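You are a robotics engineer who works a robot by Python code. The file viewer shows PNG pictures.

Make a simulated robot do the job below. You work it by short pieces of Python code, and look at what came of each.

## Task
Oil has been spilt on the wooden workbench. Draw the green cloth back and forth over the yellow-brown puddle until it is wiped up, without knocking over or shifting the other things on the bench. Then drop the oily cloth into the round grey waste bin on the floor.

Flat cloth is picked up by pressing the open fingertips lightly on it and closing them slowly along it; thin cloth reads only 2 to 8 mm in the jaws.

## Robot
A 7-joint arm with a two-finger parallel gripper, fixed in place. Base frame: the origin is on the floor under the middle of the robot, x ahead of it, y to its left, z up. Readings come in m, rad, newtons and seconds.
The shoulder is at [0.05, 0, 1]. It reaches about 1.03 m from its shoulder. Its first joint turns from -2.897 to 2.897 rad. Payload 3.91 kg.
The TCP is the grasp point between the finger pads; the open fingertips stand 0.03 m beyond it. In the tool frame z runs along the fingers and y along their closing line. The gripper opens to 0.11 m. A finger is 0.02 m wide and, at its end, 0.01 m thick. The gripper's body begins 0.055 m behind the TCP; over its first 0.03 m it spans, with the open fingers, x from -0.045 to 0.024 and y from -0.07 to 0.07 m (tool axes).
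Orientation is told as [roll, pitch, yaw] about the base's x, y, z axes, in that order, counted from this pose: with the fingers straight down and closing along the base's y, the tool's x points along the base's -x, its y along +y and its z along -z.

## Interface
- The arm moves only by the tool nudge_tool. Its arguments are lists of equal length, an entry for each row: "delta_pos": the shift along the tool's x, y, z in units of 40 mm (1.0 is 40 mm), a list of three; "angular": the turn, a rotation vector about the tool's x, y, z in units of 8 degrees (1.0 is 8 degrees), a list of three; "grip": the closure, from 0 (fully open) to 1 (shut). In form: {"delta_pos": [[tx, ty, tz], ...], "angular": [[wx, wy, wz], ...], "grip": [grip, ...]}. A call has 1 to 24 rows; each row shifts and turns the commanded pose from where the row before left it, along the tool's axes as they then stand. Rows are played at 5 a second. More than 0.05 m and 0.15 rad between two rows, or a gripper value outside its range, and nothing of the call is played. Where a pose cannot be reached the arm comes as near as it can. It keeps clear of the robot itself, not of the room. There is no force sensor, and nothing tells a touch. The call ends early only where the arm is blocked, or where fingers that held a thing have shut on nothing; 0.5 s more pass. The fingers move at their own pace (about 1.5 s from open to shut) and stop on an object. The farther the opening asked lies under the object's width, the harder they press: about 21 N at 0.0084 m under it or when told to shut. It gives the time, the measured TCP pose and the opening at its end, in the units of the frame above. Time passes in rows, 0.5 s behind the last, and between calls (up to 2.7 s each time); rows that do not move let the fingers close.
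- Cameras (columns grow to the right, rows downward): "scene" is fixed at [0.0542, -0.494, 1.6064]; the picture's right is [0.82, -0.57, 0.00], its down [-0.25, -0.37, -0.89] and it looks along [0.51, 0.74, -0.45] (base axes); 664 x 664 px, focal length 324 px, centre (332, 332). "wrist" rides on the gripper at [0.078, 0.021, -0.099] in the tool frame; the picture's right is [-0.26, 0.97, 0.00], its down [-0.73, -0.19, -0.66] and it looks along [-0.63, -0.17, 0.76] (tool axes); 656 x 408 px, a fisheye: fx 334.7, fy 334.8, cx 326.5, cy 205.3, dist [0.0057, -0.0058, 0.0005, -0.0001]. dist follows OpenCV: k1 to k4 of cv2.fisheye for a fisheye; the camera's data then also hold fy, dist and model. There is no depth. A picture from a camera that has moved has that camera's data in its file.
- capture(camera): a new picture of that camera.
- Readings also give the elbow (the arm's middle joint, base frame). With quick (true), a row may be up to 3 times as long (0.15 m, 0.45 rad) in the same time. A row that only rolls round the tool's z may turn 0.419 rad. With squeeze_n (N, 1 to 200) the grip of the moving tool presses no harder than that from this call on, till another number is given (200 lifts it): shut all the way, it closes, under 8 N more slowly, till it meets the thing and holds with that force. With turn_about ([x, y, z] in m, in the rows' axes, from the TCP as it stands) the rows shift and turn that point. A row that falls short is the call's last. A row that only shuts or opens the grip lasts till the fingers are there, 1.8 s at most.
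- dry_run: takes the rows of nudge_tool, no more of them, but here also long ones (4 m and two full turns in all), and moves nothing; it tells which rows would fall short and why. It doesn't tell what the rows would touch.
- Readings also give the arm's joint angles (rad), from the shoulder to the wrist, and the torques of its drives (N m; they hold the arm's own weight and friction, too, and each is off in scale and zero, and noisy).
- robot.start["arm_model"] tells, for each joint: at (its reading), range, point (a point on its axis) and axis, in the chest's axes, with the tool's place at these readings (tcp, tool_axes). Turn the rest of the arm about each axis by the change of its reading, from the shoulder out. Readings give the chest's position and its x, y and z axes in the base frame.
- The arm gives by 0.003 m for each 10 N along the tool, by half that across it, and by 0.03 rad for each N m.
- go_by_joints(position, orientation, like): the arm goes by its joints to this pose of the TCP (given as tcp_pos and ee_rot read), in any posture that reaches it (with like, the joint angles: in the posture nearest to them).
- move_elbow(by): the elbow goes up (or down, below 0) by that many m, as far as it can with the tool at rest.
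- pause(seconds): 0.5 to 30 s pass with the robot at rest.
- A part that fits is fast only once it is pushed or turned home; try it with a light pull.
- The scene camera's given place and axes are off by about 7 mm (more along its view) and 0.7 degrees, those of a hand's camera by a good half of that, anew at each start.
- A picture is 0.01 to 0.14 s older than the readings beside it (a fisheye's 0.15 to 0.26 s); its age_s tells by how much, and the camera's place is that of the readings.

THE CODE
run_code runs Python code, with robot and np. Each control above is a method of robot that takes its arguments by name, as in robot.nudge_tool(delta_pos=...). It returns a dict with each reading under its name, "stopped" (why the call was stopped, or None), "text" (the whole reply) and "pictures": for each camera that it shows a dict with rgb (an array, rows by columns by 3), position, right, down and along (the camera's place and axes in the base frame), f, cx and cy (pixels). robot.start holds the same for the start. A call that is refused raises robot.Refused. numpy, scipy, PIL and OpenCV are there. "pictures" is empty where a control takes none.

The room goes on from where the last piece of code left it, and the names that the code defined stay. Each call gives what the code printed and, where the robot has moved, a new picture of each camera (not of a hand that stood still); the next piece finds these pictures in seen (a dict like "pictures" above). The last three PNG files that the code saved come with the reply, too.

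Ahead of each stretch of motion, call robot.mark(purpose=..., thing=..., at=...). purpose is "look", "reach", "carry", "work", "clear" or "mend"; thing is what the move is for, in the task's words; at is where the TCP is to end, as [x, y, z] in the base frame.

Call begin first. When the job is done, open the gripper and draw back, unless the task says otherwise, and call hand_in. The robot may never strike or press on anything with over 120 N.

Request:
begin()

```text
The code runs in /workdir/runs/start0.
t: 0.0
tcp_pos: [0.4794, 0.2564, 1.1338]
ee_rot: [0.0, -0.002, 0.0]
finger_gap: 0.1097
joint angles: [-0.525, 0.154, 0.016, 1.689, -0.003, 1.299, 0.543]
joint torques: [0.5, -15.62, 0.5, -9.81, 0.08, -0.19, -0.11]
elbow: [0.1382, 0.0508, 1.41]
chest position: [0.0007, 0.0012, 0.9997]
chest axes: [[1.0, 0.0, 0.0], [0.0, 1.0, -0.0001], [0.0, 0.0001, 1.0]]
at 0 s; pictures: scene, wrist
```

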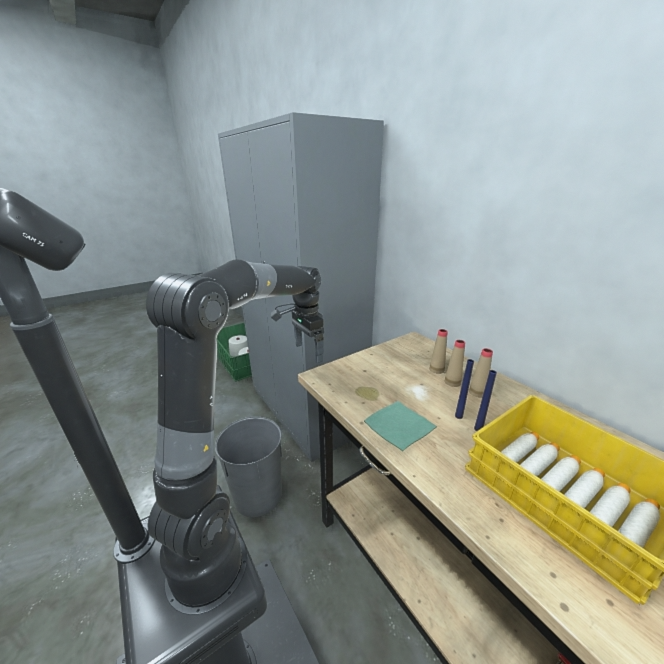

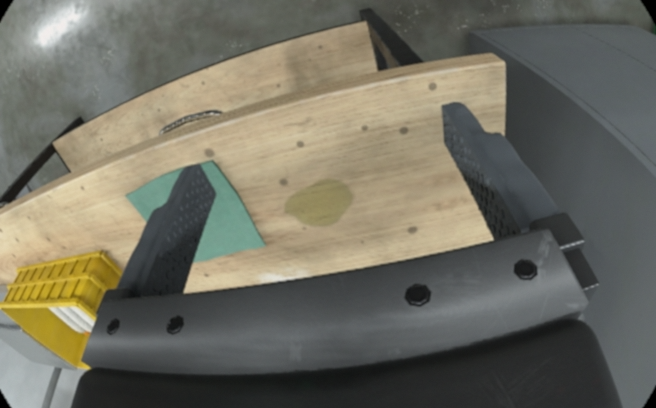

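```python
from PIL import Image
import cv2
s=robot.start
print({k:v for k,v in s.items() if k not in('pictures',)})
for c,p in s['pictures'].items():
    print(c,{k:v for k,v in p.items() if k!='rgb'})
sc=s['pictures']['scene']; wr=s['pictures']['wrist']
def crop(p,box,k,name):
    im=Image.fromarray(p['rgb'] if isinstance(p,dict) else p).crop(box); im=im.resize((im.width*k,im.height*k),Image.BICUBIC); im.save(name)
crop(sc,(280,300,520,500),5,'a.png')
crop(wr,(0,0,656,408),2,'b.png')
crop(sc,(180,380,360,560),5,'c.png')
```

```text
{'stopped': None, 'text': 't: 0.0\ntcp_pos: [0.4794, 0.2564, 1.1338]\nee_rot: [0.0, -0.002, 0.0]\nfinger_gap: 0.1097\njoint angles: [-0.525, 0.154, 0.016, 1.689, -0.003, 1.299, 0.543]\njoint torques: [0.5, -15.62, 0.5, -9.81, 0.08, -0.19, -0.11]\nelbow: [0.1382, 0.0508, 1.41]\nchest position: [0.0007, 0.0012, 0.9997]\nchest axes: [[1.0, 0.0, 0.0], [0.0, 1.0, -0.0001], [0.0, 0.0001, 1.0]]', 't': 0.0, 'tcp_pos': [0.4794, 0.2564, 1.1338], 'ee_rot': [0.0, -0.002, 0.0], 'finger_gap': 0.1097, 'joint angles': [-0.525, 0.154, 0.016, 1.689, -0.003, 1.299, 0.543], 'joint torques': [0.5, -15.62, 0.5, -9.81, 0.08, -0.19, -0.11], 'elbow': [0.1382, 0.0508, 1.41], 'chest position': [0.0007, 0.0012, 0.9997], 'chest axes': [[1.0, 0.0, 0.0], [0.0, 1.0, -0.0001], [0.0, 0.0001, 1.0]], 'arm_model': {'at': [-0.525, 0.15411, 0.01658, 1.68896, -0.00262, 1.29852, 0.54192], 'range': [[-2.86234, 2.86234], [-1.46608, 2.05949], [-2.56563, 2.56563], [0.03491, 2.56563], [-2.86234, 2.86234], [-2.00713, 2.00713], [-3.00197, 3.00197]], 'point': [[0.05, 0.0, -0.1798], [0.05, -0.0001, 0.0002], [0.0667, 0.0096, 0.1247], [0.1393, 0.0524, 0.4092], [0.2541, 0.1214, 0.4129], [0.4785, 0.2565, 0.3398], [0.4785, 0.2565, 0.2698]], 'axis': [[0.0, 0.0001, -1.0], [-0.5011, 0.8654, 0.0], [0.1328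, 0.0769, 0.9882], [-0.5152, 0.8571, 0.0026], [0.8252, 0.4968, -0.2689], [-0.5158, 0.8567, 0.0], [0.0, 0.0, -1.0]], 'slides': [False, False, False, False, False, False, False], 'tcp': [0.4785, 0.2565, 0.1348], 'tool_axes': [[-1.0, 0.0, 0.0], [0.0, 1.0, 0.0], [0.0, 0.0, -1.0]]}}
scene {'position': array([ 0.0542, -0.494 ,  1.6064]), 'right': array([ 0.8243, -0.5662,  0.    ]), 'down': array([-0.2539, -0.3696, -0.8938]), 'along': array([ 0.5061,  0.7367, -0.4484]), 'f': 324.3, 'cx': 332.0, 'cy': 332.0, 'age_s': 0.034}
wrist {'position': array([0.399 , 0.2774, 1.2326]), 'right': array([0.2577, 0.9662, 0.0011]), 'down': array([ 0.7292, -0.1953,  0.6558]), 'along': array([ 0.6338, -0.1682, -0.7549]), 'f': 334.7, 'cx': 326.5, 'cy': 205.3, 'fy': 334.8, 'dist': array([ 0.0057, -0.0058,  0.0005, -0.0001]), 'model': 'fisheye', 'age_s': 0.245}
at 0 s; pictures: a.png, b.png, c.png
```

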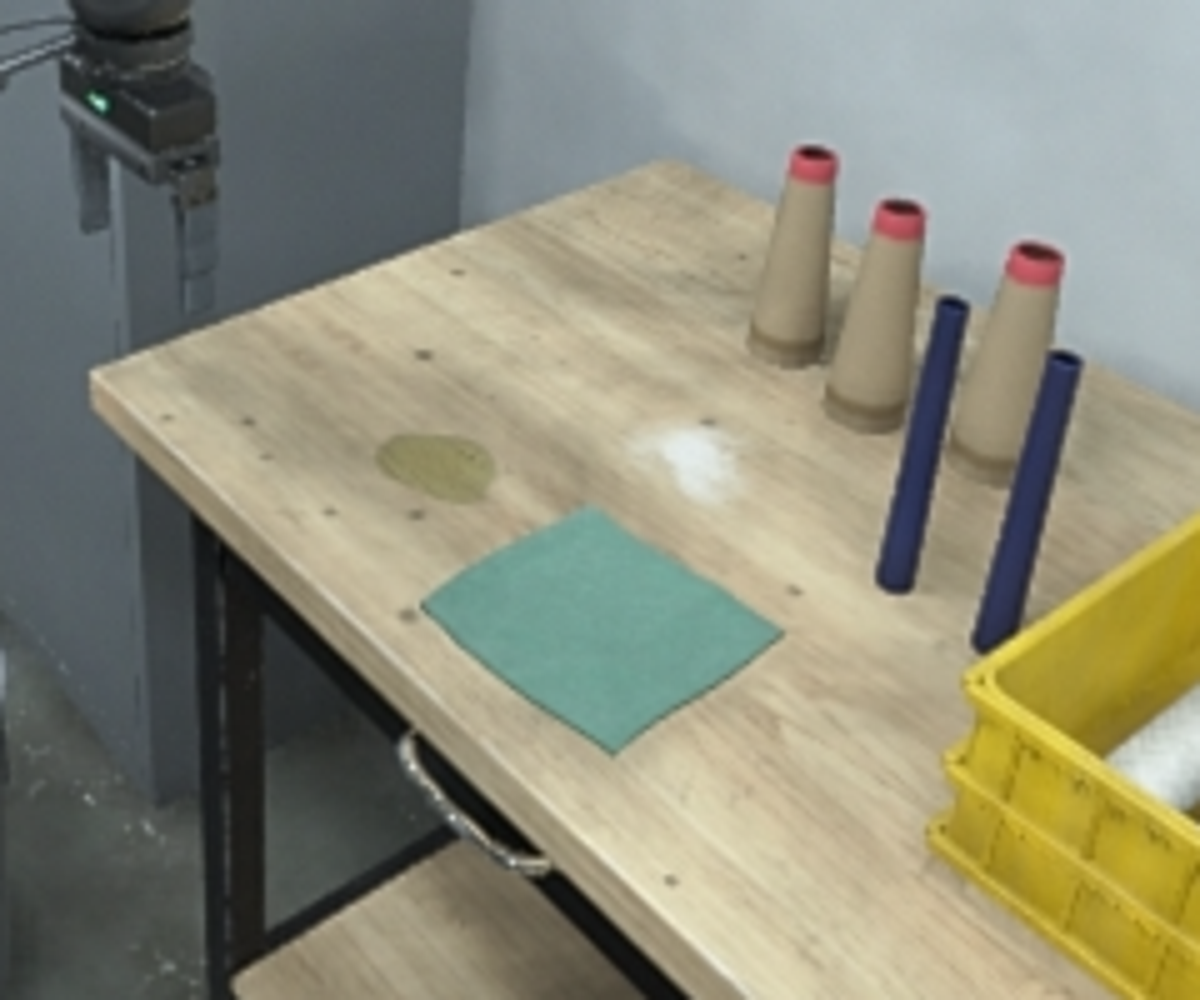

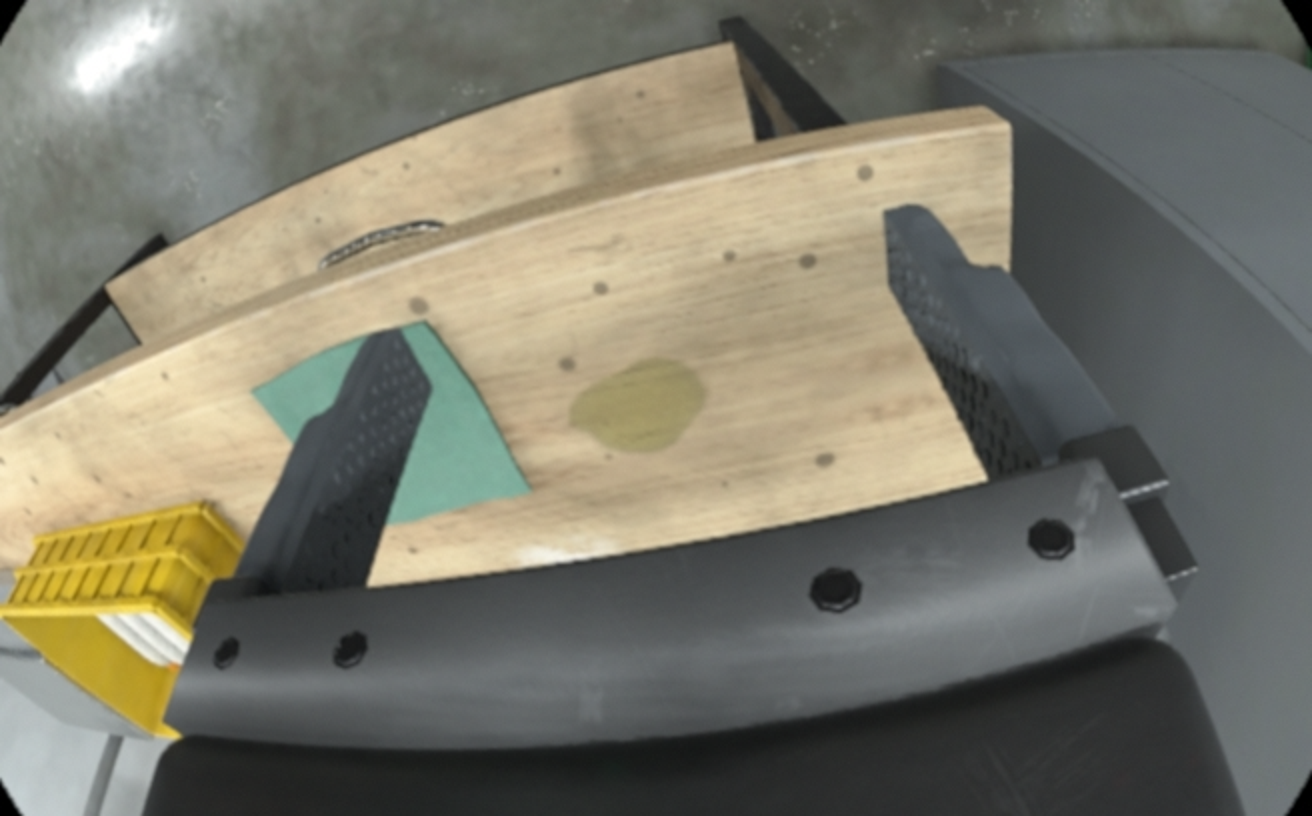

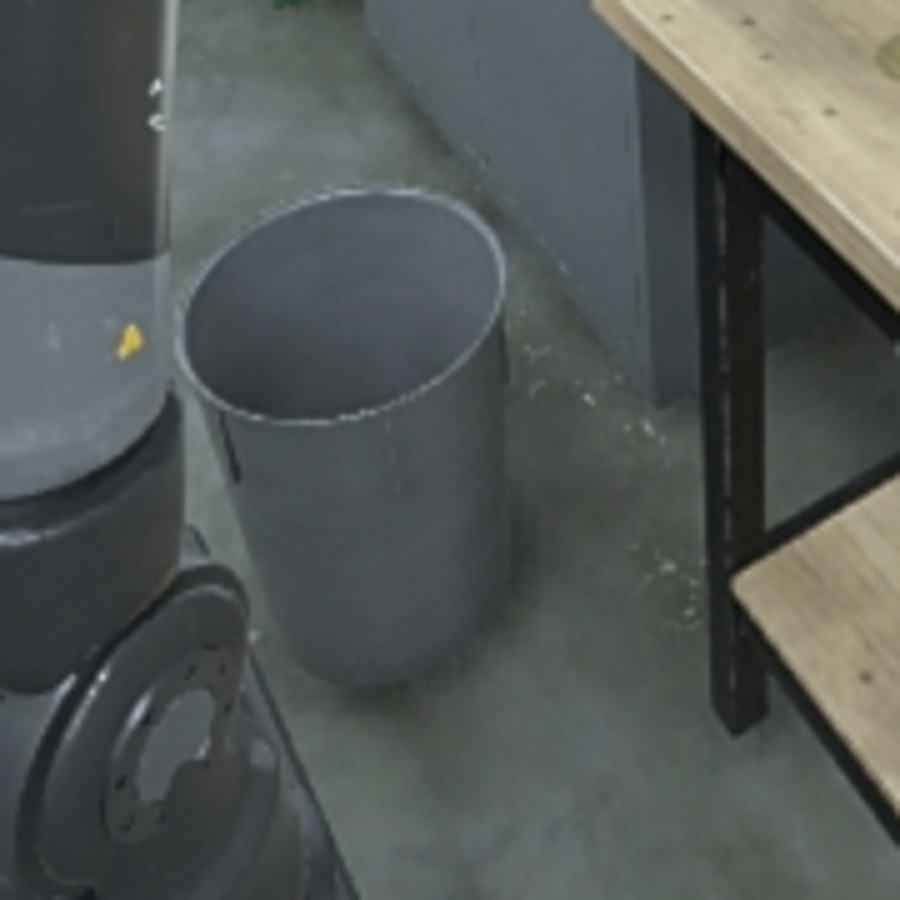

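```python
def ray(p,u,v):
    if p.get('model')=='fisheye':
        K=np.array([[p['f'],0,p['cx']],[0,p['fy'],p['cy']],[0,0,1.]])
        x=(u-p['cx'])/p['f']; y=(v-p['cy'])/p['fy']; td=np.hypot(x,y); th=td; k=p['dist']
        for _ in range(20): th=td/(1+k[0]*th**2+k[1]*th**4+k[2]*th**6+k[3]*th**8)
        d=np.array([x/max(td,1e-9)*np.sin(th),y/max(td,1e-9)*np.sin(th),np.cos(th)])
    else:
        d=np.array([(u-p['cx'])/p['f'],(v-p['cy'])/p['f'],1.])
    r=d[0]*np.array(p['right'])+d[1]*np.array(p['down'])+d[2]*np.array(p['along'])
    return np.array(p['position']),r/np.linalg.norm(r)
def proj(p,X):
    d=np.array(X)-p['position']; c=np.array([d@p['right'],d@p['down'],d@p['along']])
    if p.get('model')=='fisheye':
        r=np.hypot(c[0],c[1]); th=np.arctan2(r,c[2]);k=p['dist']; td=th*(1+k[0]*th**2+k[1]*th**4+k[2]*th**6+k[3]*th**8)
        return np.array([p['cx']+p['f']*td*c[0]/r,p['cy']+p['fy']*td*c[1]/r])
    return np.array([p['cx']+p['f']*c[0]/c[2],p['cy']+p['f']*c[1]/c[2]])
def tri(rs):
    A=np.zeros((3,3));b=np.zeros(3)
    for o,d in rs:
        M=np.eye(3)-np.outer(d,d);A+=M;b+=M@o
    X=np.linalg.solve(A,b)
    return X,[np.linalg.norm(np.cross(X-o,d)) for o,d in rs]
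def onz(p,u,v,z):
    o,d=ray(p,u,v); return o+d*(z-o[2])/d[2]
np.set_printoptions(precision=4,suppress=True)
pairs=[((167,417),(865,173)),((247,421),(807,261)),((266,457),(729,257)),((331,512),(600,289)),((417,515),(567,364)),((424,355),(824,460)),((408,614),(419,305)),((421,606),(427,322)),((590,505),(530,490)),((615,754),(252,391)),((92,374),(1010,124)),((794,591),(413,550)),((671,881),(165,375)),((438,467),(638,405))]
A_=lambda a:(a[0]/5+280-.5,a[1]/5+300-.5)
B_=lambda b:(b[0]/2-.5,b[1]/2-.5)
for a,b in pairs:
    print(tri([ray(sc,*A_(a)),ray(wr,*B_(b))]))
for sy in(-1,1):
    tip=np.array(s['tcp_pos'])+[0,sy*0.06,-0.03]
    print(tip,(proj(sc,tip)-[280,300])*5,proj(wr,tip)*2)
```

```text
(array([0.5468, 0.3535, 0.9051]), [np.float64(0.004338991412181017), np.float64(0.0043389914121808254)])
(array([0.5927, 0.3152, 0.9053]), [np.float64(0.0037686236196829543), np.float64(0.0037686236196828493)])
(array([0.5802, 0.2726, 0.9047]), [np.float64(0.003695564616751398), np.float64(0.0036955646167513775)])
(array([0.5817, 0.1975, 0.9049]), [np.float64(0.0037221754779067696), np.float64(0.003722175477906955)])
(array([0.6272, 0.1617, 0.9051]), [np.float64(0.00369103743406561), np.float64(0.003691037434065691)])
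(array([0.7566, 0.3098, 0.9032]), [np.float64(0.003754872393320565), np.float64(0.0037548723933203024)])
(array([0.5605, 0.0901, 0.9065]), [np.float64(0.00409734484793478), np.float64(0.004097344847934888)])
(array([0.5718, 0.0903, 0.9075]), [np.float64(0.003390262139654756), np.float64(0.0033902621396545173)])
(array([0.7247, 0.0981, 0.9102]), [np.float64(0.004095451989565098), np.float64(0.004095451989564921)])
(array([ 0.5817, -0.0649,  0.9109]), [np.float64(0.0037694917039051987), np.float64(0.0037694917039051232)])
(array([0.5331, 0.4425, 0.8993]), [np.float64(0.004292301086550543), np.float64(0.0042923010865505585)])
(array([ 0.7734, -0.0329,  0.9077]), [np.float64(0.0032612069564009845), np.float64(0.0032612069564013457)])
(array([ 0.5466, -0.1389,  0.9085]), [np.float64(0.0037332128657654776), np.float64(0.003733212865765413)])
(array([0.6729, 0.1946, 0.9035]), [np.float64(0.004444418057819985), np.float64(0.004444418057820193)])
[0.4794 0.1964 1.1038] [190.9631 307.0758] [423.8923 370.7913]
[0.4794 0.3164 1.1038] [ 90.6644 225.2327] [910.3431 262.7734]
at 0 s; pictures: none, as the robot has not moved
```

```python
def projN(p,X):
    d=X-p['position']; c=np.stack([d@p['right'],d@p['down'],d@p['along']],-1)
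    if p.get('model')=='fisheye':
        r=np.hypot(c[...,0],c[...,1])+1e-12; th=np.arctan2(r,c[...,2]);k=p['dist']; td=th*(1+k[0]*th**2+k[1]*th**4+k[2]*th**6+k[3]*th**8)
        return np.stack([p['cx']+p['f']*td*c[...,0]/r,p['cy']+p['fy']*td*c[...,1]/r],-1)
    return np.stack([p['cx']+p['f']*c[...,0]/c[...,2],p['cy']+p['f']*c[...,1]/c[...,2]],-1)
def top(p,z,xr=(0.48,1.0),yr=(-0.2,0.48),res=0.001,grid=True):
    xs=np.arange(xr[1],xr[0],-res); ys=np.arange(yr[1],yr[0],-res)
    X=np.stack([*np.meshgrid(xs,ys,indexing='ij'),np.full((len(xs),len(ys)),z)],-1)
    uv=projN(p,X).astype(np.float32)
    im=cv2.remap(np.ascontiguousarray(p['rgb']),uv[...,0],uv[...,1],cv2.INTER_CUBIC)
    if grid:
        for x in np.arange(np.ceil(xr[0]/.05)*.05,xr[1],.05):
            r=int(round((xr[1]-x)/res)); cv2.putText(im,'%.2f'%x,(0,r),0,.4,(255,0,0))
            for y in np.arange(np.ceil(yr[0]/.05)*.05,yr[1],.05):
                c=int(round((yr[1]-y)/res)); cv2.circle(im,(c,r),1,(255,0,0),-1)
                cv2.putText(im,'%.2f'%y,(c-15,12),0,.4,(255,0,0))
    return im
Image.fromarray(np.vstack([top(sc,.905),top(wr,.905)])).save('a.png')
for n,a in dict(cone1=(786,350),cone2=(865,412),cone3=(990,462),tube1=(895,585),tube2=(995,645),crate=(935,845),white=(695,460),c4=(786,632)).items(): print(n,onz(sc,*A_(a),.905))
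from scipy.optimize import least_squares
C_=lambda a:(a[0]/5+180-.5,a[1]/5+380-.5)
rim=[(180,335),(195,285),(240,238),(300,203),(370,190),(440,197),(485,228),(503,275),(490,325),(450,372),(400,402),(340,418),(280,422),(225,408),(192,375)]
for h in(0.3,0.35,.4,.45,.5):
    P=np.array([onz(sc,*C_(a),h) for a in rim])[:,:2]
    r=least_squares(lambda q:np.linalg.norm(P-q[:2],axis=1)-q[2],[*P.mean(0),.15]);print(h,r.x,np.std(r.fun))
bot=[(295,660),(330,680),(375,686),(420,675),(465,645),(497,608)]
P=np.array([onz(sc,*C_(a),0) for a in bot])[:,:2]
r=least_squares(lambda q:np.linalg.norm(P-q[:2],axis=1)-q[2],[*(P.mean(0)+[0,.1]),.12]);print(P,r.x,np.std(r.fun))
print('leg',onz(sc,*C_((737,735)),0),'cab',onz(sc,*C_((660,405)),0),onz(sc,*C_((370,50)),0))
```

```text
cone1 [0.9985 0.1558 0.905 ]
cone2 [0.9799 0.068  0.905 ]
cone3 [ 1.002  -0.0202  0.905 ]
tube1 [ 0.8382 -0.0621  0.905 ]
tube2 [ 0.8425 -0.1298  0.905 ]
crate [ 0.6846 -0.1994  0.905 ]
white [0.8323 0.0991 0.905 ]
c4 [ 0.7472 -0.0508  0.905 ]
0.3 [0.4245 0.8446 0.1697] 0.0021533678505853615
0.35 [0.4103 0.7934 0.1632] 0.00207095175097628
0.4 [0.3961 0.7422 0.1567] 0.0019885356513672245
0.45 [0.3819 0.6909 0.1502] 0.0019061195517581801
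0.5 [0.3678 0.6397 0.1437] 0.0018237034521491496
[[0.2721 0.6904]
 [0.2942 0.6485]
 [0.3302 0.6159]
 [0.3735 0.6006]
 [0.4265 0.6048]
 [0.4736 0.6245]] [0.3954 0.7285 0.1293] 0.0008792447125725274
leg [0.6104 0.3609 0.    ] cab [0.7615 0.7591 0.    ] [0.7465 1.6454 0.    ]
at 0 s; pictures: a.png
```

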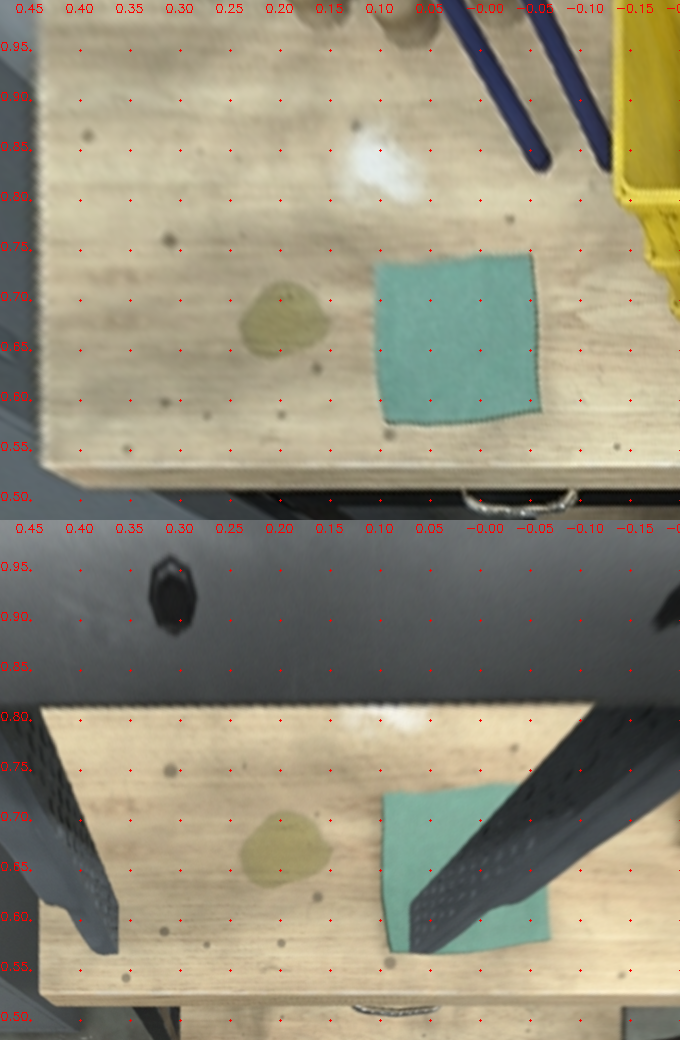

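```python
from scipy.spatial.transform import Rotation as Rot, Slerp
R0=np.diag([-1.,1,-1])
def Rof(e): return Rot.from_euler('xyz',e).as_matrix()@R0
cmd={'p':np.array(s['tcp_pos']),'R':Rof([0,0,0]),'g':0.0}
def rows(P,Rs,G):
    p,R=cmd['p'],cmd['R'];dp=[];an=[]
    for q,Q in zip(P,Rs):
        dp.append((R.T@(np.array(q)-p)/0.04).tolist()); an.append((Rot.from_matrix(R.T@Q).as_rotvec()/np.radians(8)).tolist()); p,R=np.array(q),Q
    return dict(delta_pos=dp,angular=an,grip=[float(g) for g in G])
log=[]
def play(P,Rs=None,G=None,**kw):
    if Rs is None: Rs=[cmd['R']]*len(P)
    if G is None: G=[cmd['g']]*len(P)
    r=robot.nudge_tool(**rows(P,Rs,G),**kw)
    cmd.update(p=np.array(P[-1],float),R=Rs[-1],g=G[-1]); log.append(r)
    print('cmd',cmd['p'],'| t',r['t'],'tcp',r['tcp_pos'],r['ee_rot'],'gap',r['finger_gap'],'stopped',r['stopped'],'\n  tq',r['joint torques'],'q',r['joint angles'])
    return r
def ease(n):
    t=np.arange(1,n+1)/n; return (1-np.cos(np.pi*t))/2
goal=np.array([0.655,0.017,0.985])
robot.mark(purpose='reach',thing='green cloth',at=[0.655,0.017,0.934])
e=ease(11); p0=cmd['p'].copy()
P=[np.r_[p0[:2]+(goal[:2]-p0[:2])*a,p0[2]+(goal[2]-p0[2])*a**1.6] for a in e]
r=play(P,G=[0.27]*len(P))
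print(r['text'],r['pictures'].keys())
w1=robot.capture(camera='wrist')['pictures']['wrist']; s1=robot.capture(camera='scene')['pictures']['scene']
crop(w1,(0,0,656,408),2,'b.png');crop(s1,(280,300,520,500),5,'a.png')
```

```text
cmd [0.655 0.017 0.985] | t 2.7 tcp [0.6535, 0.0162, 0.9849] [0.0, -0.002, 0.0] gap 0.0802 stopped None 
  tq [1.04, -23.99, -0.33, -9.2, 0.03, -0.37, -0.06] q [-0.12, 0.501, -0.127, 1.578, 0.07, 1.066, -0.024]
t: 2.7
tcp_pos: [0.6535, 0.0162, 0.9849]
ee_rot: [0.0, -0.002, 0.0]
finger_gap: 0.0802
joint angles: [-0.12, 0.501, -0.127, 1.578, 0.07, 1.066, -0.024]
joint torques: [1.04, -23.99, -0.33, -9.2, 0.03, -0.37, -0.06]
elbow: [0.2826, 0.0243, 1.3479]
joints allow a turn about the tool's z of: [3.665, -3.84]
chest position: [0.0008, 0.0011, 0.9997]
chest axes: [[1.0, 0.0, -0.0001], [0.0, 1.0, 0.0], [0.0001, 0.0, 1.0]] dict_keys([])
at 3 s; pictures: scene, wrist, b.png, a.png
```

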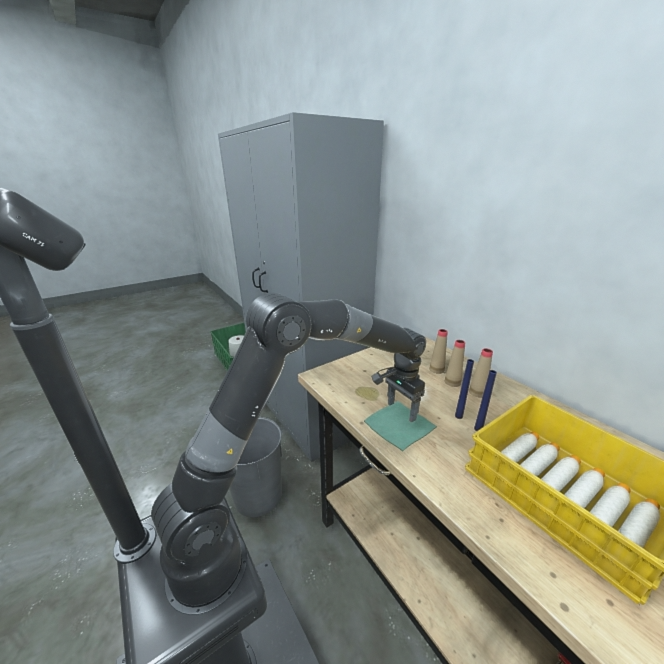

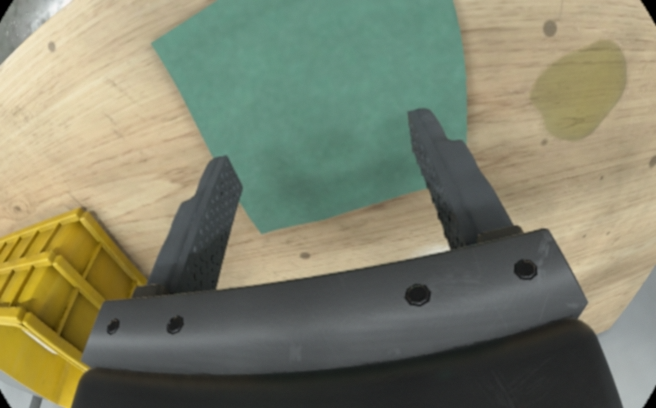

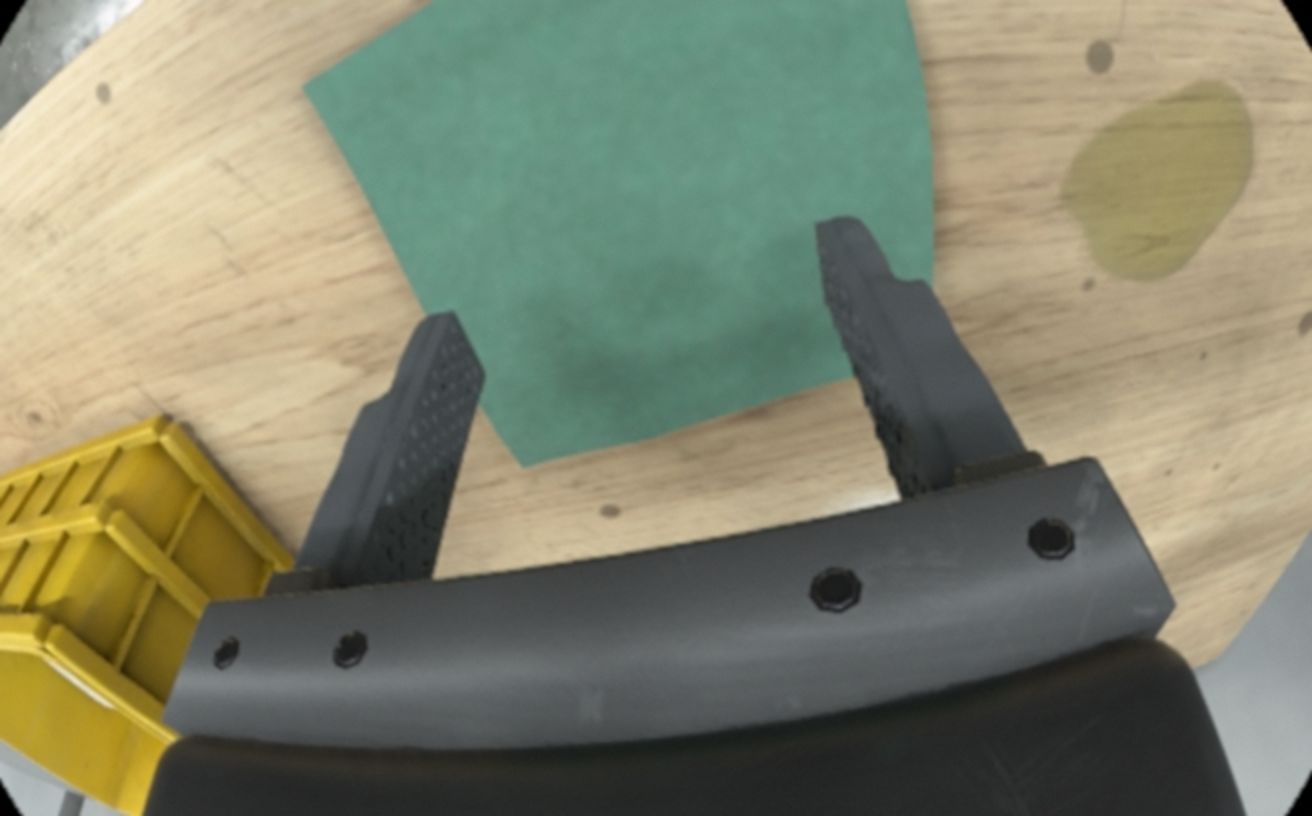

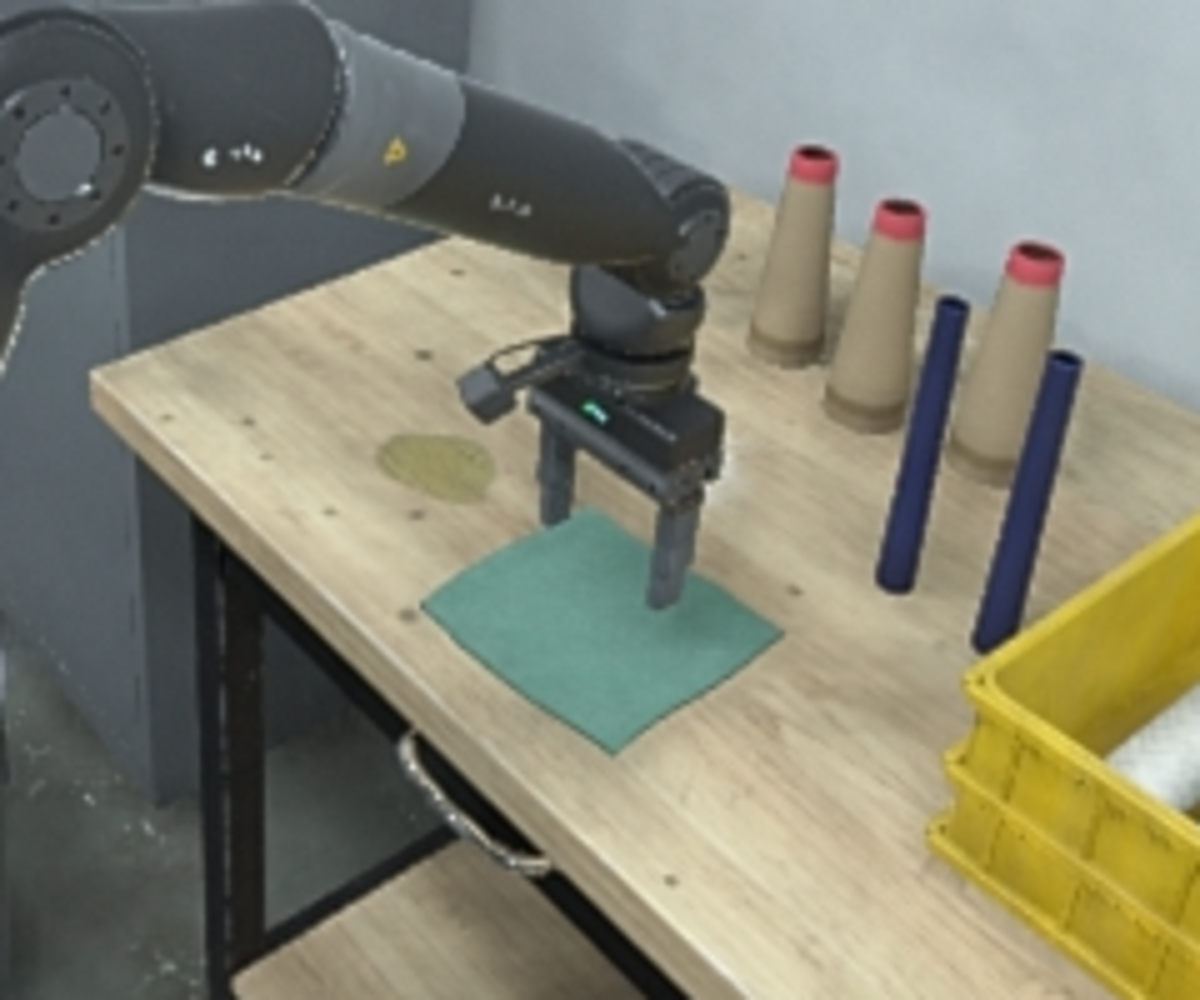

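```python
def cen(p,uv,rad):
    g=p['rgb'].astype(float).mean(2); u,v=uv
    for _ in range(3):
        ys,xs=np.mgrid[int(round(v))-rad-1:int(round(v))+rad+2,int(round(u))-rad-1:int(round(u))+rad+2]
        a=g[ys,xs]; d=np.hypot(xs-u,ys-v); bg=np.median(a[d>rad-.5]); w=np.clip(bg-a,0,None)*(d<=rad); w=np.clip(w-.3*w.max(),0,None)
        u,v=(w*xs).sum()/w.sum(),(w*ys).sum()/w.sum()
    return (u,v)
feat=[ # scene, wrist0, wrist1, knot?, height
((167,417),(865,173),None,1),((247,421),(807,261),None,1),((266,457),(729,257),None,1),((331,512),(600,289),None,1),((417,515),(567,364),(1099,57),1),((424,355),(824,460),None,1),((408,614),(419,305),None,0),
((794,591),(413,550),(610,511),1),((671,881),(165,375),(103,93),1),(None,(608,457),(1088,285),1),
((421,606),(427,322),None,2),((590,505),(530,490),None,2),((615,754),(252,391),(303,89),2),((786,632),None,(524,467),2)]
obs=[]
for i,(a,b,c,k) in enumerate(feat):
    for p,uv,cam,rad in((sc,a and A_(a),0,3),(wr,b and B_(b),1,6),(w1,c and B_(c),1,9)):
        if uv: obs.append((i,p,cen(p,uv,rad) if k==1 else uv,cam))
def adj(p,q):
    M=np.stack([p['right'],p['down'],p['along']],1); M2=M@Rot.from_rotvec(q[3:]).as_matrix()
    return {**p,'position':p['position']+M@q[:3],'right':M2[:,0],'down':M2[:,1],'along':M2[:,2]}
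t1=np.array(log[0]['tcp_pos'])
tips=[(w1,t1+[-.01,-.0401,-.03],B_((454,312))),(w1,t1+[.01,-.0401,-.03],B_((485,375))),(w1,t1+[-.01,.0401,-.03],B_((816,224)))]
for p,X,uv in tips: print(proj(p,X),uv)
def res(x,usetips):
    qs=[x[:6],x[6:12]];z=x[12];XY=x[13:].reshape(-1,2);o=[]
    for i,p,uv,cam in obs: o+=list((proj(adj(p,qs[cam]),[*XY[i],z+(0.002 if feat[i][3]==2 else 0)])-uv)/(0.5 if feat[i][3]==1 else 1))
    if usetips:
        for p,X,uv in tips:o+=list((proj(adj(p,qs[1]),X)-uv)/2)
    return np.r_[o,x[:3]/.006,x[3:6]/.009,x[6:9]/.003,x[9:12]/.005]
x0=np.r_[np.zeros(12),.905,np.array([onz(sc,*A_(f[0]),.905)[:2] if f[0] else onz(wr,*B_(f[1]),.905)[:2] for f in feat]).ravel()]
for ut in(0,1):
    f=least_squares(res,x0,args=(ut,)); cov=np.linalg.inv(f.jac.T@f.jac)
    print(f.x[:13],'sd z',cov[12,12]**.5,'rms',np.sqrt(np.mean(f.fun**2)));print(f.x[13:].reshape(-1,2)[-4:])
qs=[f.x[:6],f.x[6:12]];zb=f.x[12]
Image.fromarray(np.vstack([top(adj(sc,qs[0]),zb,xr=(.5,.85)),top(adj(wr,qs[1]),zb,xr=(.5,.85)),top(adj(w1,qs[1]),zb,xr=(.5,.85))])).save('a.png')
```

```text
[238.3484 157.942 ] (226.5, 155.5)
[254.3484 190.3157] (242.0, 187.0)
[411.1429 117.9654] (407.5, 111.5)
[-0.0041  0.0004 -0.0128  0.001   0.005   0.0078  0.0024  0.0006  0.0023
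 -0.013   0.0089  0.0114  0.8985] sd z 0.002962977871881094 rms 1.5368024523224688
[[ 0.5786  0.0929]
 [ 0.7372  0.0985]
 [ 0.587  -0.0656]
 [ 0.7481 -0.0579]]
[-0.0037  0.0015 -0.0119 -0.0006  0.0056  0.0079  0.0023 -0.0008  0.0058
 -0.0127  0.0089  0.0111  0.8949] sd z 0.0015486265321311599 rms 1.49705926350474
[[ 0.5798  0.0924]
 [ 0.7384  0.098 ]
 [ 0.5882 -0.0661]
 [ 0.7493 -0.0584]]
at 3 s; pictures: a.png
```

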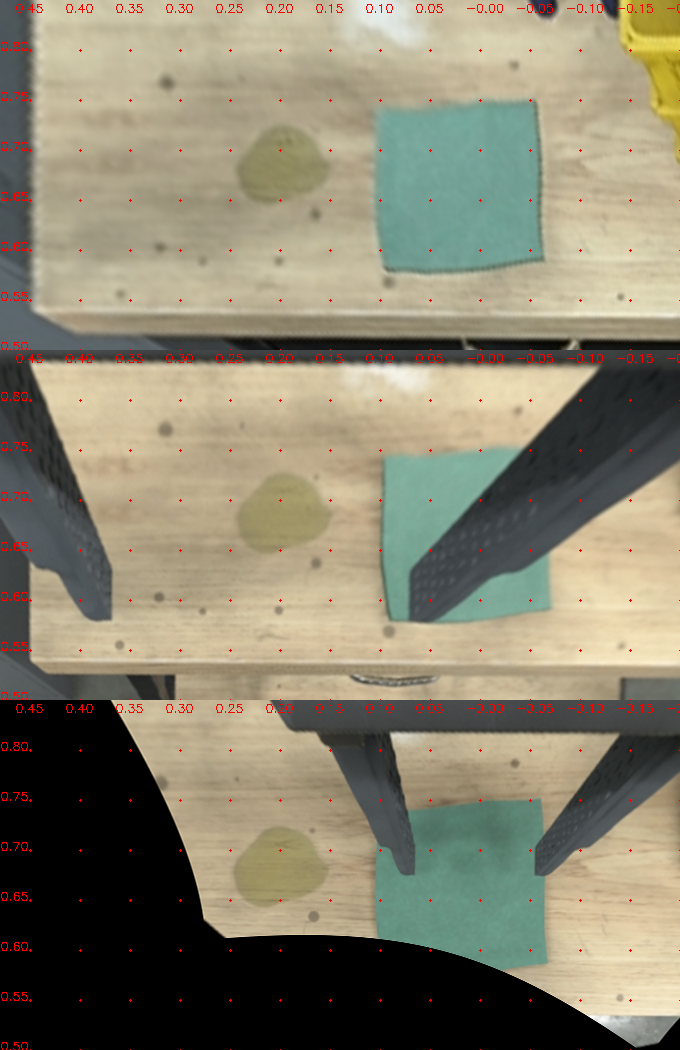

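```python
def res2(x,usetips):
    qs=[x[:6],x[6:12]];z=x[12];h=x[13];e=x[14:20];XY=x[20:].reshape(-1,2);o=[]
    for i,p,uv,cam in obs:
        pp=adj(p,qs[cam]); pp=adj(pp,e) if p is wr else pp
        o+=list((proj(pp,[*XY[i],z+(h if feat[i][3]==2 else 0)])-uv)/(0.5 if feat[i][3]==1 else 1))
    if usetips:
        for p,X,uv in tips:o+=list((proj(adj(p,qs[1]),X)-uv)/3)
    return np.r_[o,x[:3]/.006,x[3:6]/.009,x[6:9]/.003,x[9:12]/.005,e[:3]/.001,e[3:]/.002]
x1=np.r_[x0[:13],.003,np.zeros(6),x0[13:]]
for ut in(0,1):
    f=least_squares(res2,x1,args=(ut,)); cov=np.linalg.inv(f.jac.T@f.jac)
    print(f.x[:20],'sd z',cov[12,12]**.5,'rms',np.sqrt(np.mean(f.fun**2)));print(f.x[20:].reshape(-1,2)[-4:].mean(0))
print([(o[0],o[3],np.round(f.fun[2*j:2*j+2],1).tolist()) for j,o in enumerate(obs)])
qs=[f.x[:6],f.x[6:12]];zb=f.x[12]
```

```text
[-0.0038  0.001  -0.0101  0.0011  0.0045  0.0073  0.0019  0.0007  0.0018
 -0.0098  0.0102  0.0086  0.8994  0.0045 -0.001   0.0006  0.0001 -0.0016
 -0.0007  0.004 ] sd z 0.00304497508905646 rms 1.4217195684036026
[0.6601 0.0179]
[-0.0035  0.0017 -0.0093  0.      0.0049  0.0072  0.0022 -0.0001  0.0046
 -0.0098  0.0103  0.0084  0.8967  0.0045 -0.001   0.0005  0.0001 -0.0016
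 -0.0007  0.004 ] sd z 0.0020471419321978685 rms 1.3837272913746177
[0.6613 0.0178]
[(0, 0, [-0.5, 0.0]), (0, 1, [-0.0, 0.1]), (1, 0, [0.0, -0.3]), (1, 1, [-0.1, -0.0]), (2, 0, [-0.4, 0.4]), (2, 1, [0.0, 0.2]), (3, 0, [0.3, -0.1]), (3, 1, [0.0, -0.1]), (4, 0, [-1.3, 0.2]), (4, 1, [1.0, -4.4]), (4, 1, [-1.3, 1.8]), (5, 0, [1.0, -0.6]), (5, 1, [0.0, -0.5]), (6, 0, [0.1, 0.4]), (6, 1, [0.1, -0.0]), (7, 0, [1.0, -0.1]), (7, 1, [2.0, -2.1]), (7, 1, [-0.7, 0.3]), (8, 0, [-0.2, 0.4]), (8, 1, [0.2, -1.2]), (8, 1, [0.1, 0.5]), (9, 1, [-3.4, 8.6]), (9, 1, [2.7, -2.7]), (10, 0, [-0.2, -0.6]), (10, 1, [-0.2, 0.1]), (11, 0, [0.5, 0.3]), (11, 1, [0.2, -0.3]), (12, 0, [-0.3, 0.1]), (12, 1, [-0.4, -0.2]), (12, 1, [0.1, 0.2]), (13, 0, [0.0, -0.1]), (13, 1, [-0.0, -0.0])]
at 3 s; pictures: none, as the robot has not moved
```

```python
obs=[o for o in obs if not(o[0]==9 and o[1] is wr)]
for ut in(1,0):
    f=least_squares(res2,x1,args=(ut,)); cov=np.linalg.inv(f.jac.T@f.jac)
    print(f.x[:20],'sd z',cov[12,12]**.5,'rms',np.sqrt(np.mean(f.fun**2)));print(f.x[20:].reshape(-1,2)[-4:].mean(0))
qs=[f.x[:6],f.x[6:12]];zb=f.x[12]
```

```text
[ 0.0003  0.0009 -0.0096 -0.0014 -0.0018  0.0048  0.0031  0.0011  0.0047
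  0.0004  0.0043  0.0037  0.8985  0.0033 -0.0005  0.0004  0.0004 -0.0005
 -0.     -0.    ] sd z 0.002081890353154993 rms 0.3982694986598985
[0.6585 0.0183]
[-0.0006  0.0009 -0.0108 -0.0009 -0.0031  0.0055  0.0023  0.0001  0.0014
  0.0009  0.004   0.0038  0.9004  0.0033 -0.0005  0.0005  0.0005 -0.0007
  0.     -0.    ] sd z 0.003061339176276777 rms 0.3563213501616989
[0.6553 0.0183]
at 3 s; pictures: none, as the robot has not moved
```

```python
robot.mark(purpose='reach',thing='green cloth',at=[0.658,0.018,0.931])
p0=cmd['p'].copy();goal=np.array([0.658,0.019,0.931])
r=play([p0+(goal-p0)*a for a in(.2,.5,.75,.9,.96,1)])
w2=robot.capture(camera='wrist')['pictures']['wrist']; s2=robot.capture(camera='scene')['pictures']['scene']
crop(w2,(0,0,656,408),2,'b.png');crop(s2,(280,300,520,500),5,'a.png')
```

```text
cmd [0.658 0.019 0.931] | t 4.2 tcp [0.6573, 0.0184, 0.9338] [0.0, -0.002, 0.0] gap 0.0802 stopped None 
  tq [1.25, -20.47, 0.09, -7.23, 0.13, -0.44, -0.03] q [-0.117, 0.564, -0.119, 1.618, 0.077, 0.965, -0.028]
at 4 s; pictures: scene, wrist, b.png, a.png
```

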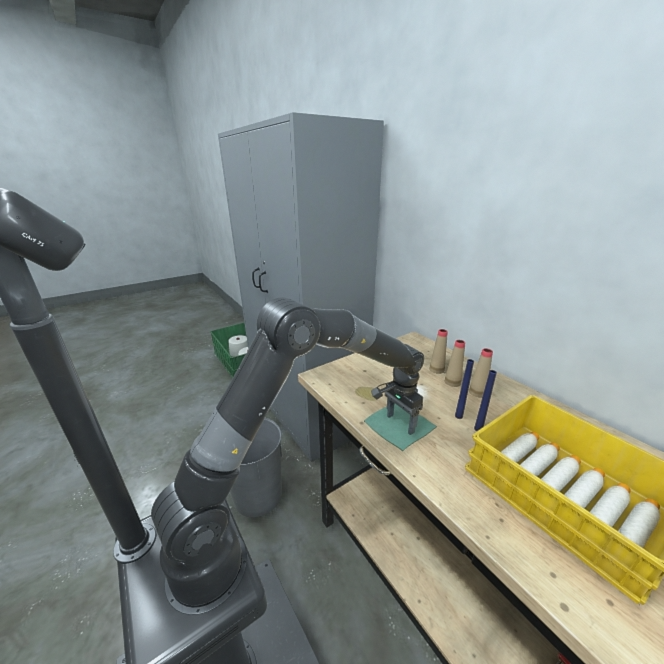

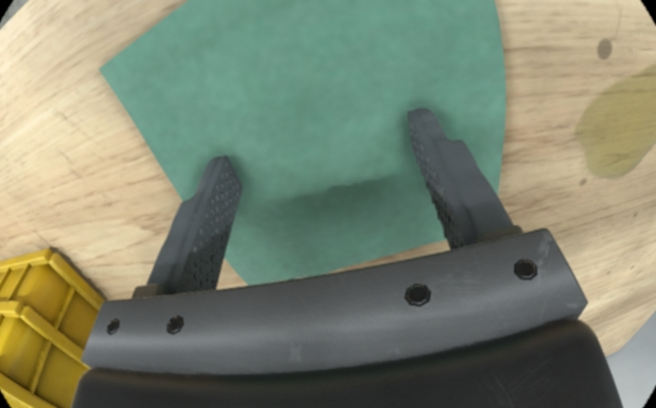

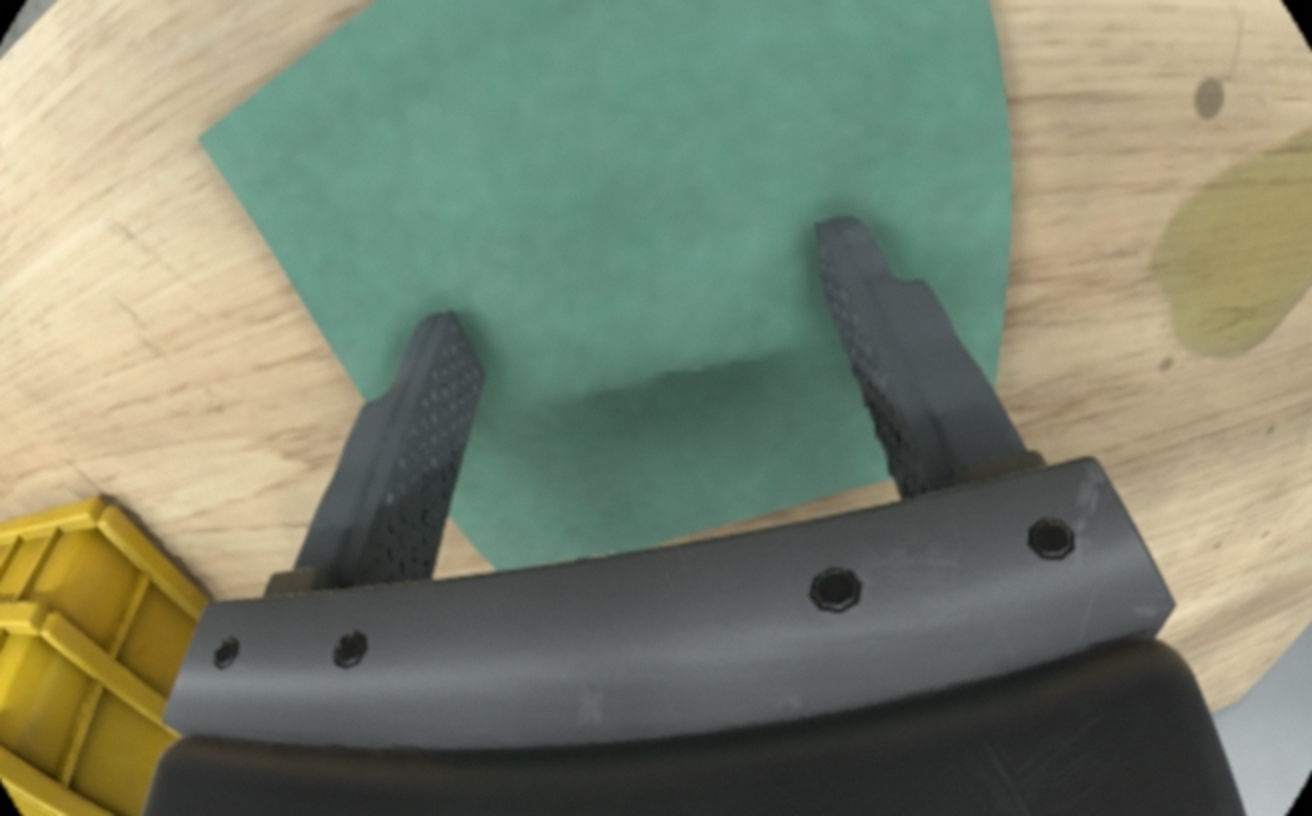

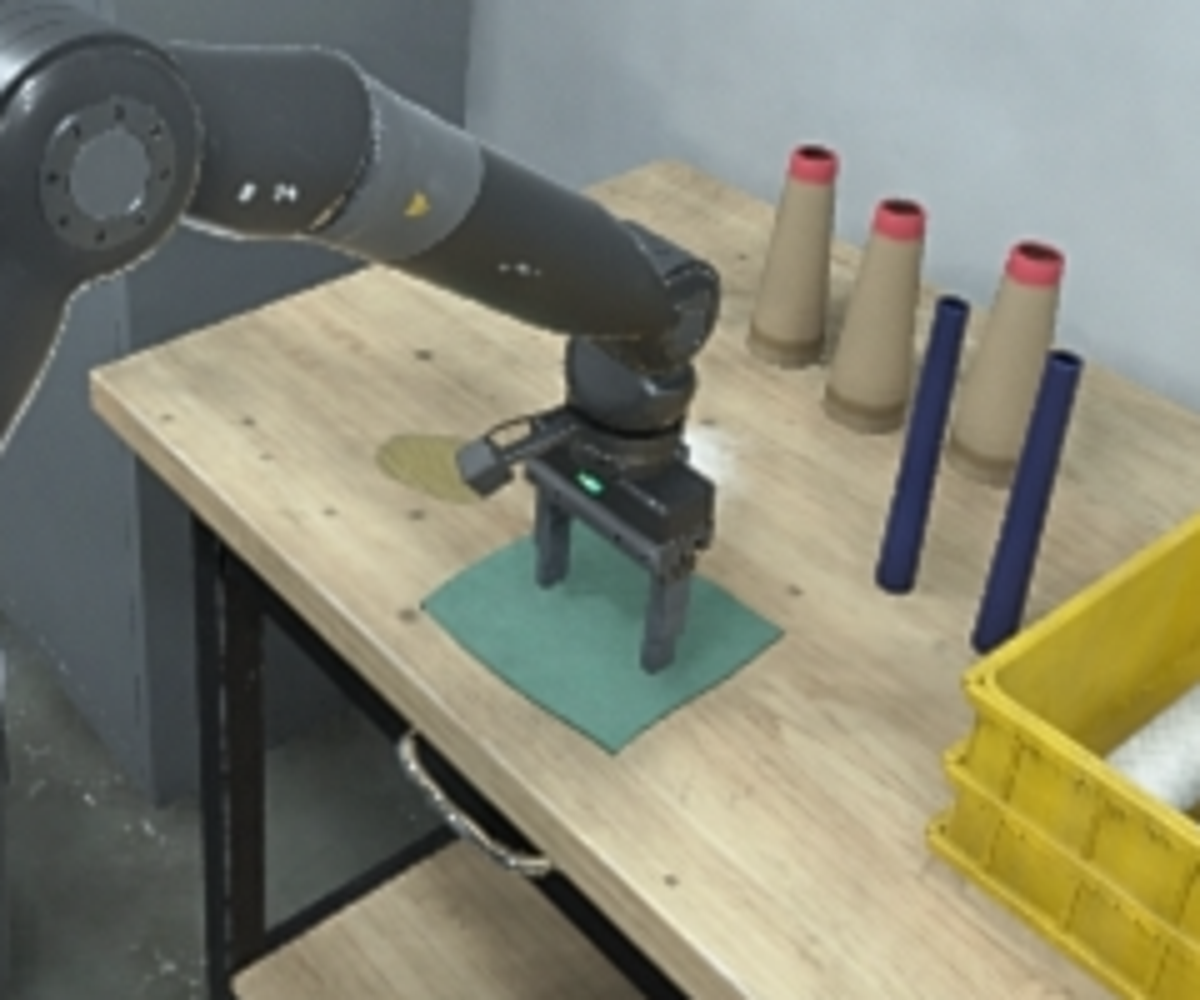

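```python
robot.mark(purpose='reach',thing='green cloth',at=[0.658,0.018,0.933])
G=list(np.linspace(.27,1,14)[1:])+[1,1]
r=play([cmd['p']]*len(G),G=G)
def look():
    w=robot.capture(camera='wrist')['pictures']['wrist']; s_=robot.capture(camera='scene')['pictures']['scene']
    crop(w,(0,0,656,408),2,'b.png');crop(s_,(280,300,520,500),5,'a.png'); return w,s_
w3,s3=look()
```

```text
cmd [0.658 0.019 0.931] | t 10.2 tcp [0.6586, 0.0191, 0.9331] [-0.004, -0.003, -0.002] gap 0.0117 stopped None 
  tq [1.18, -21.55, 0.23, -6.54, 0.1, -0.42, -0.11] q [-0.12, 0.564, -0.12, 1.616, 0.075, 0.963, -0.024]
at 10 s; pictures: scene, wrist, b.png, a.png
```

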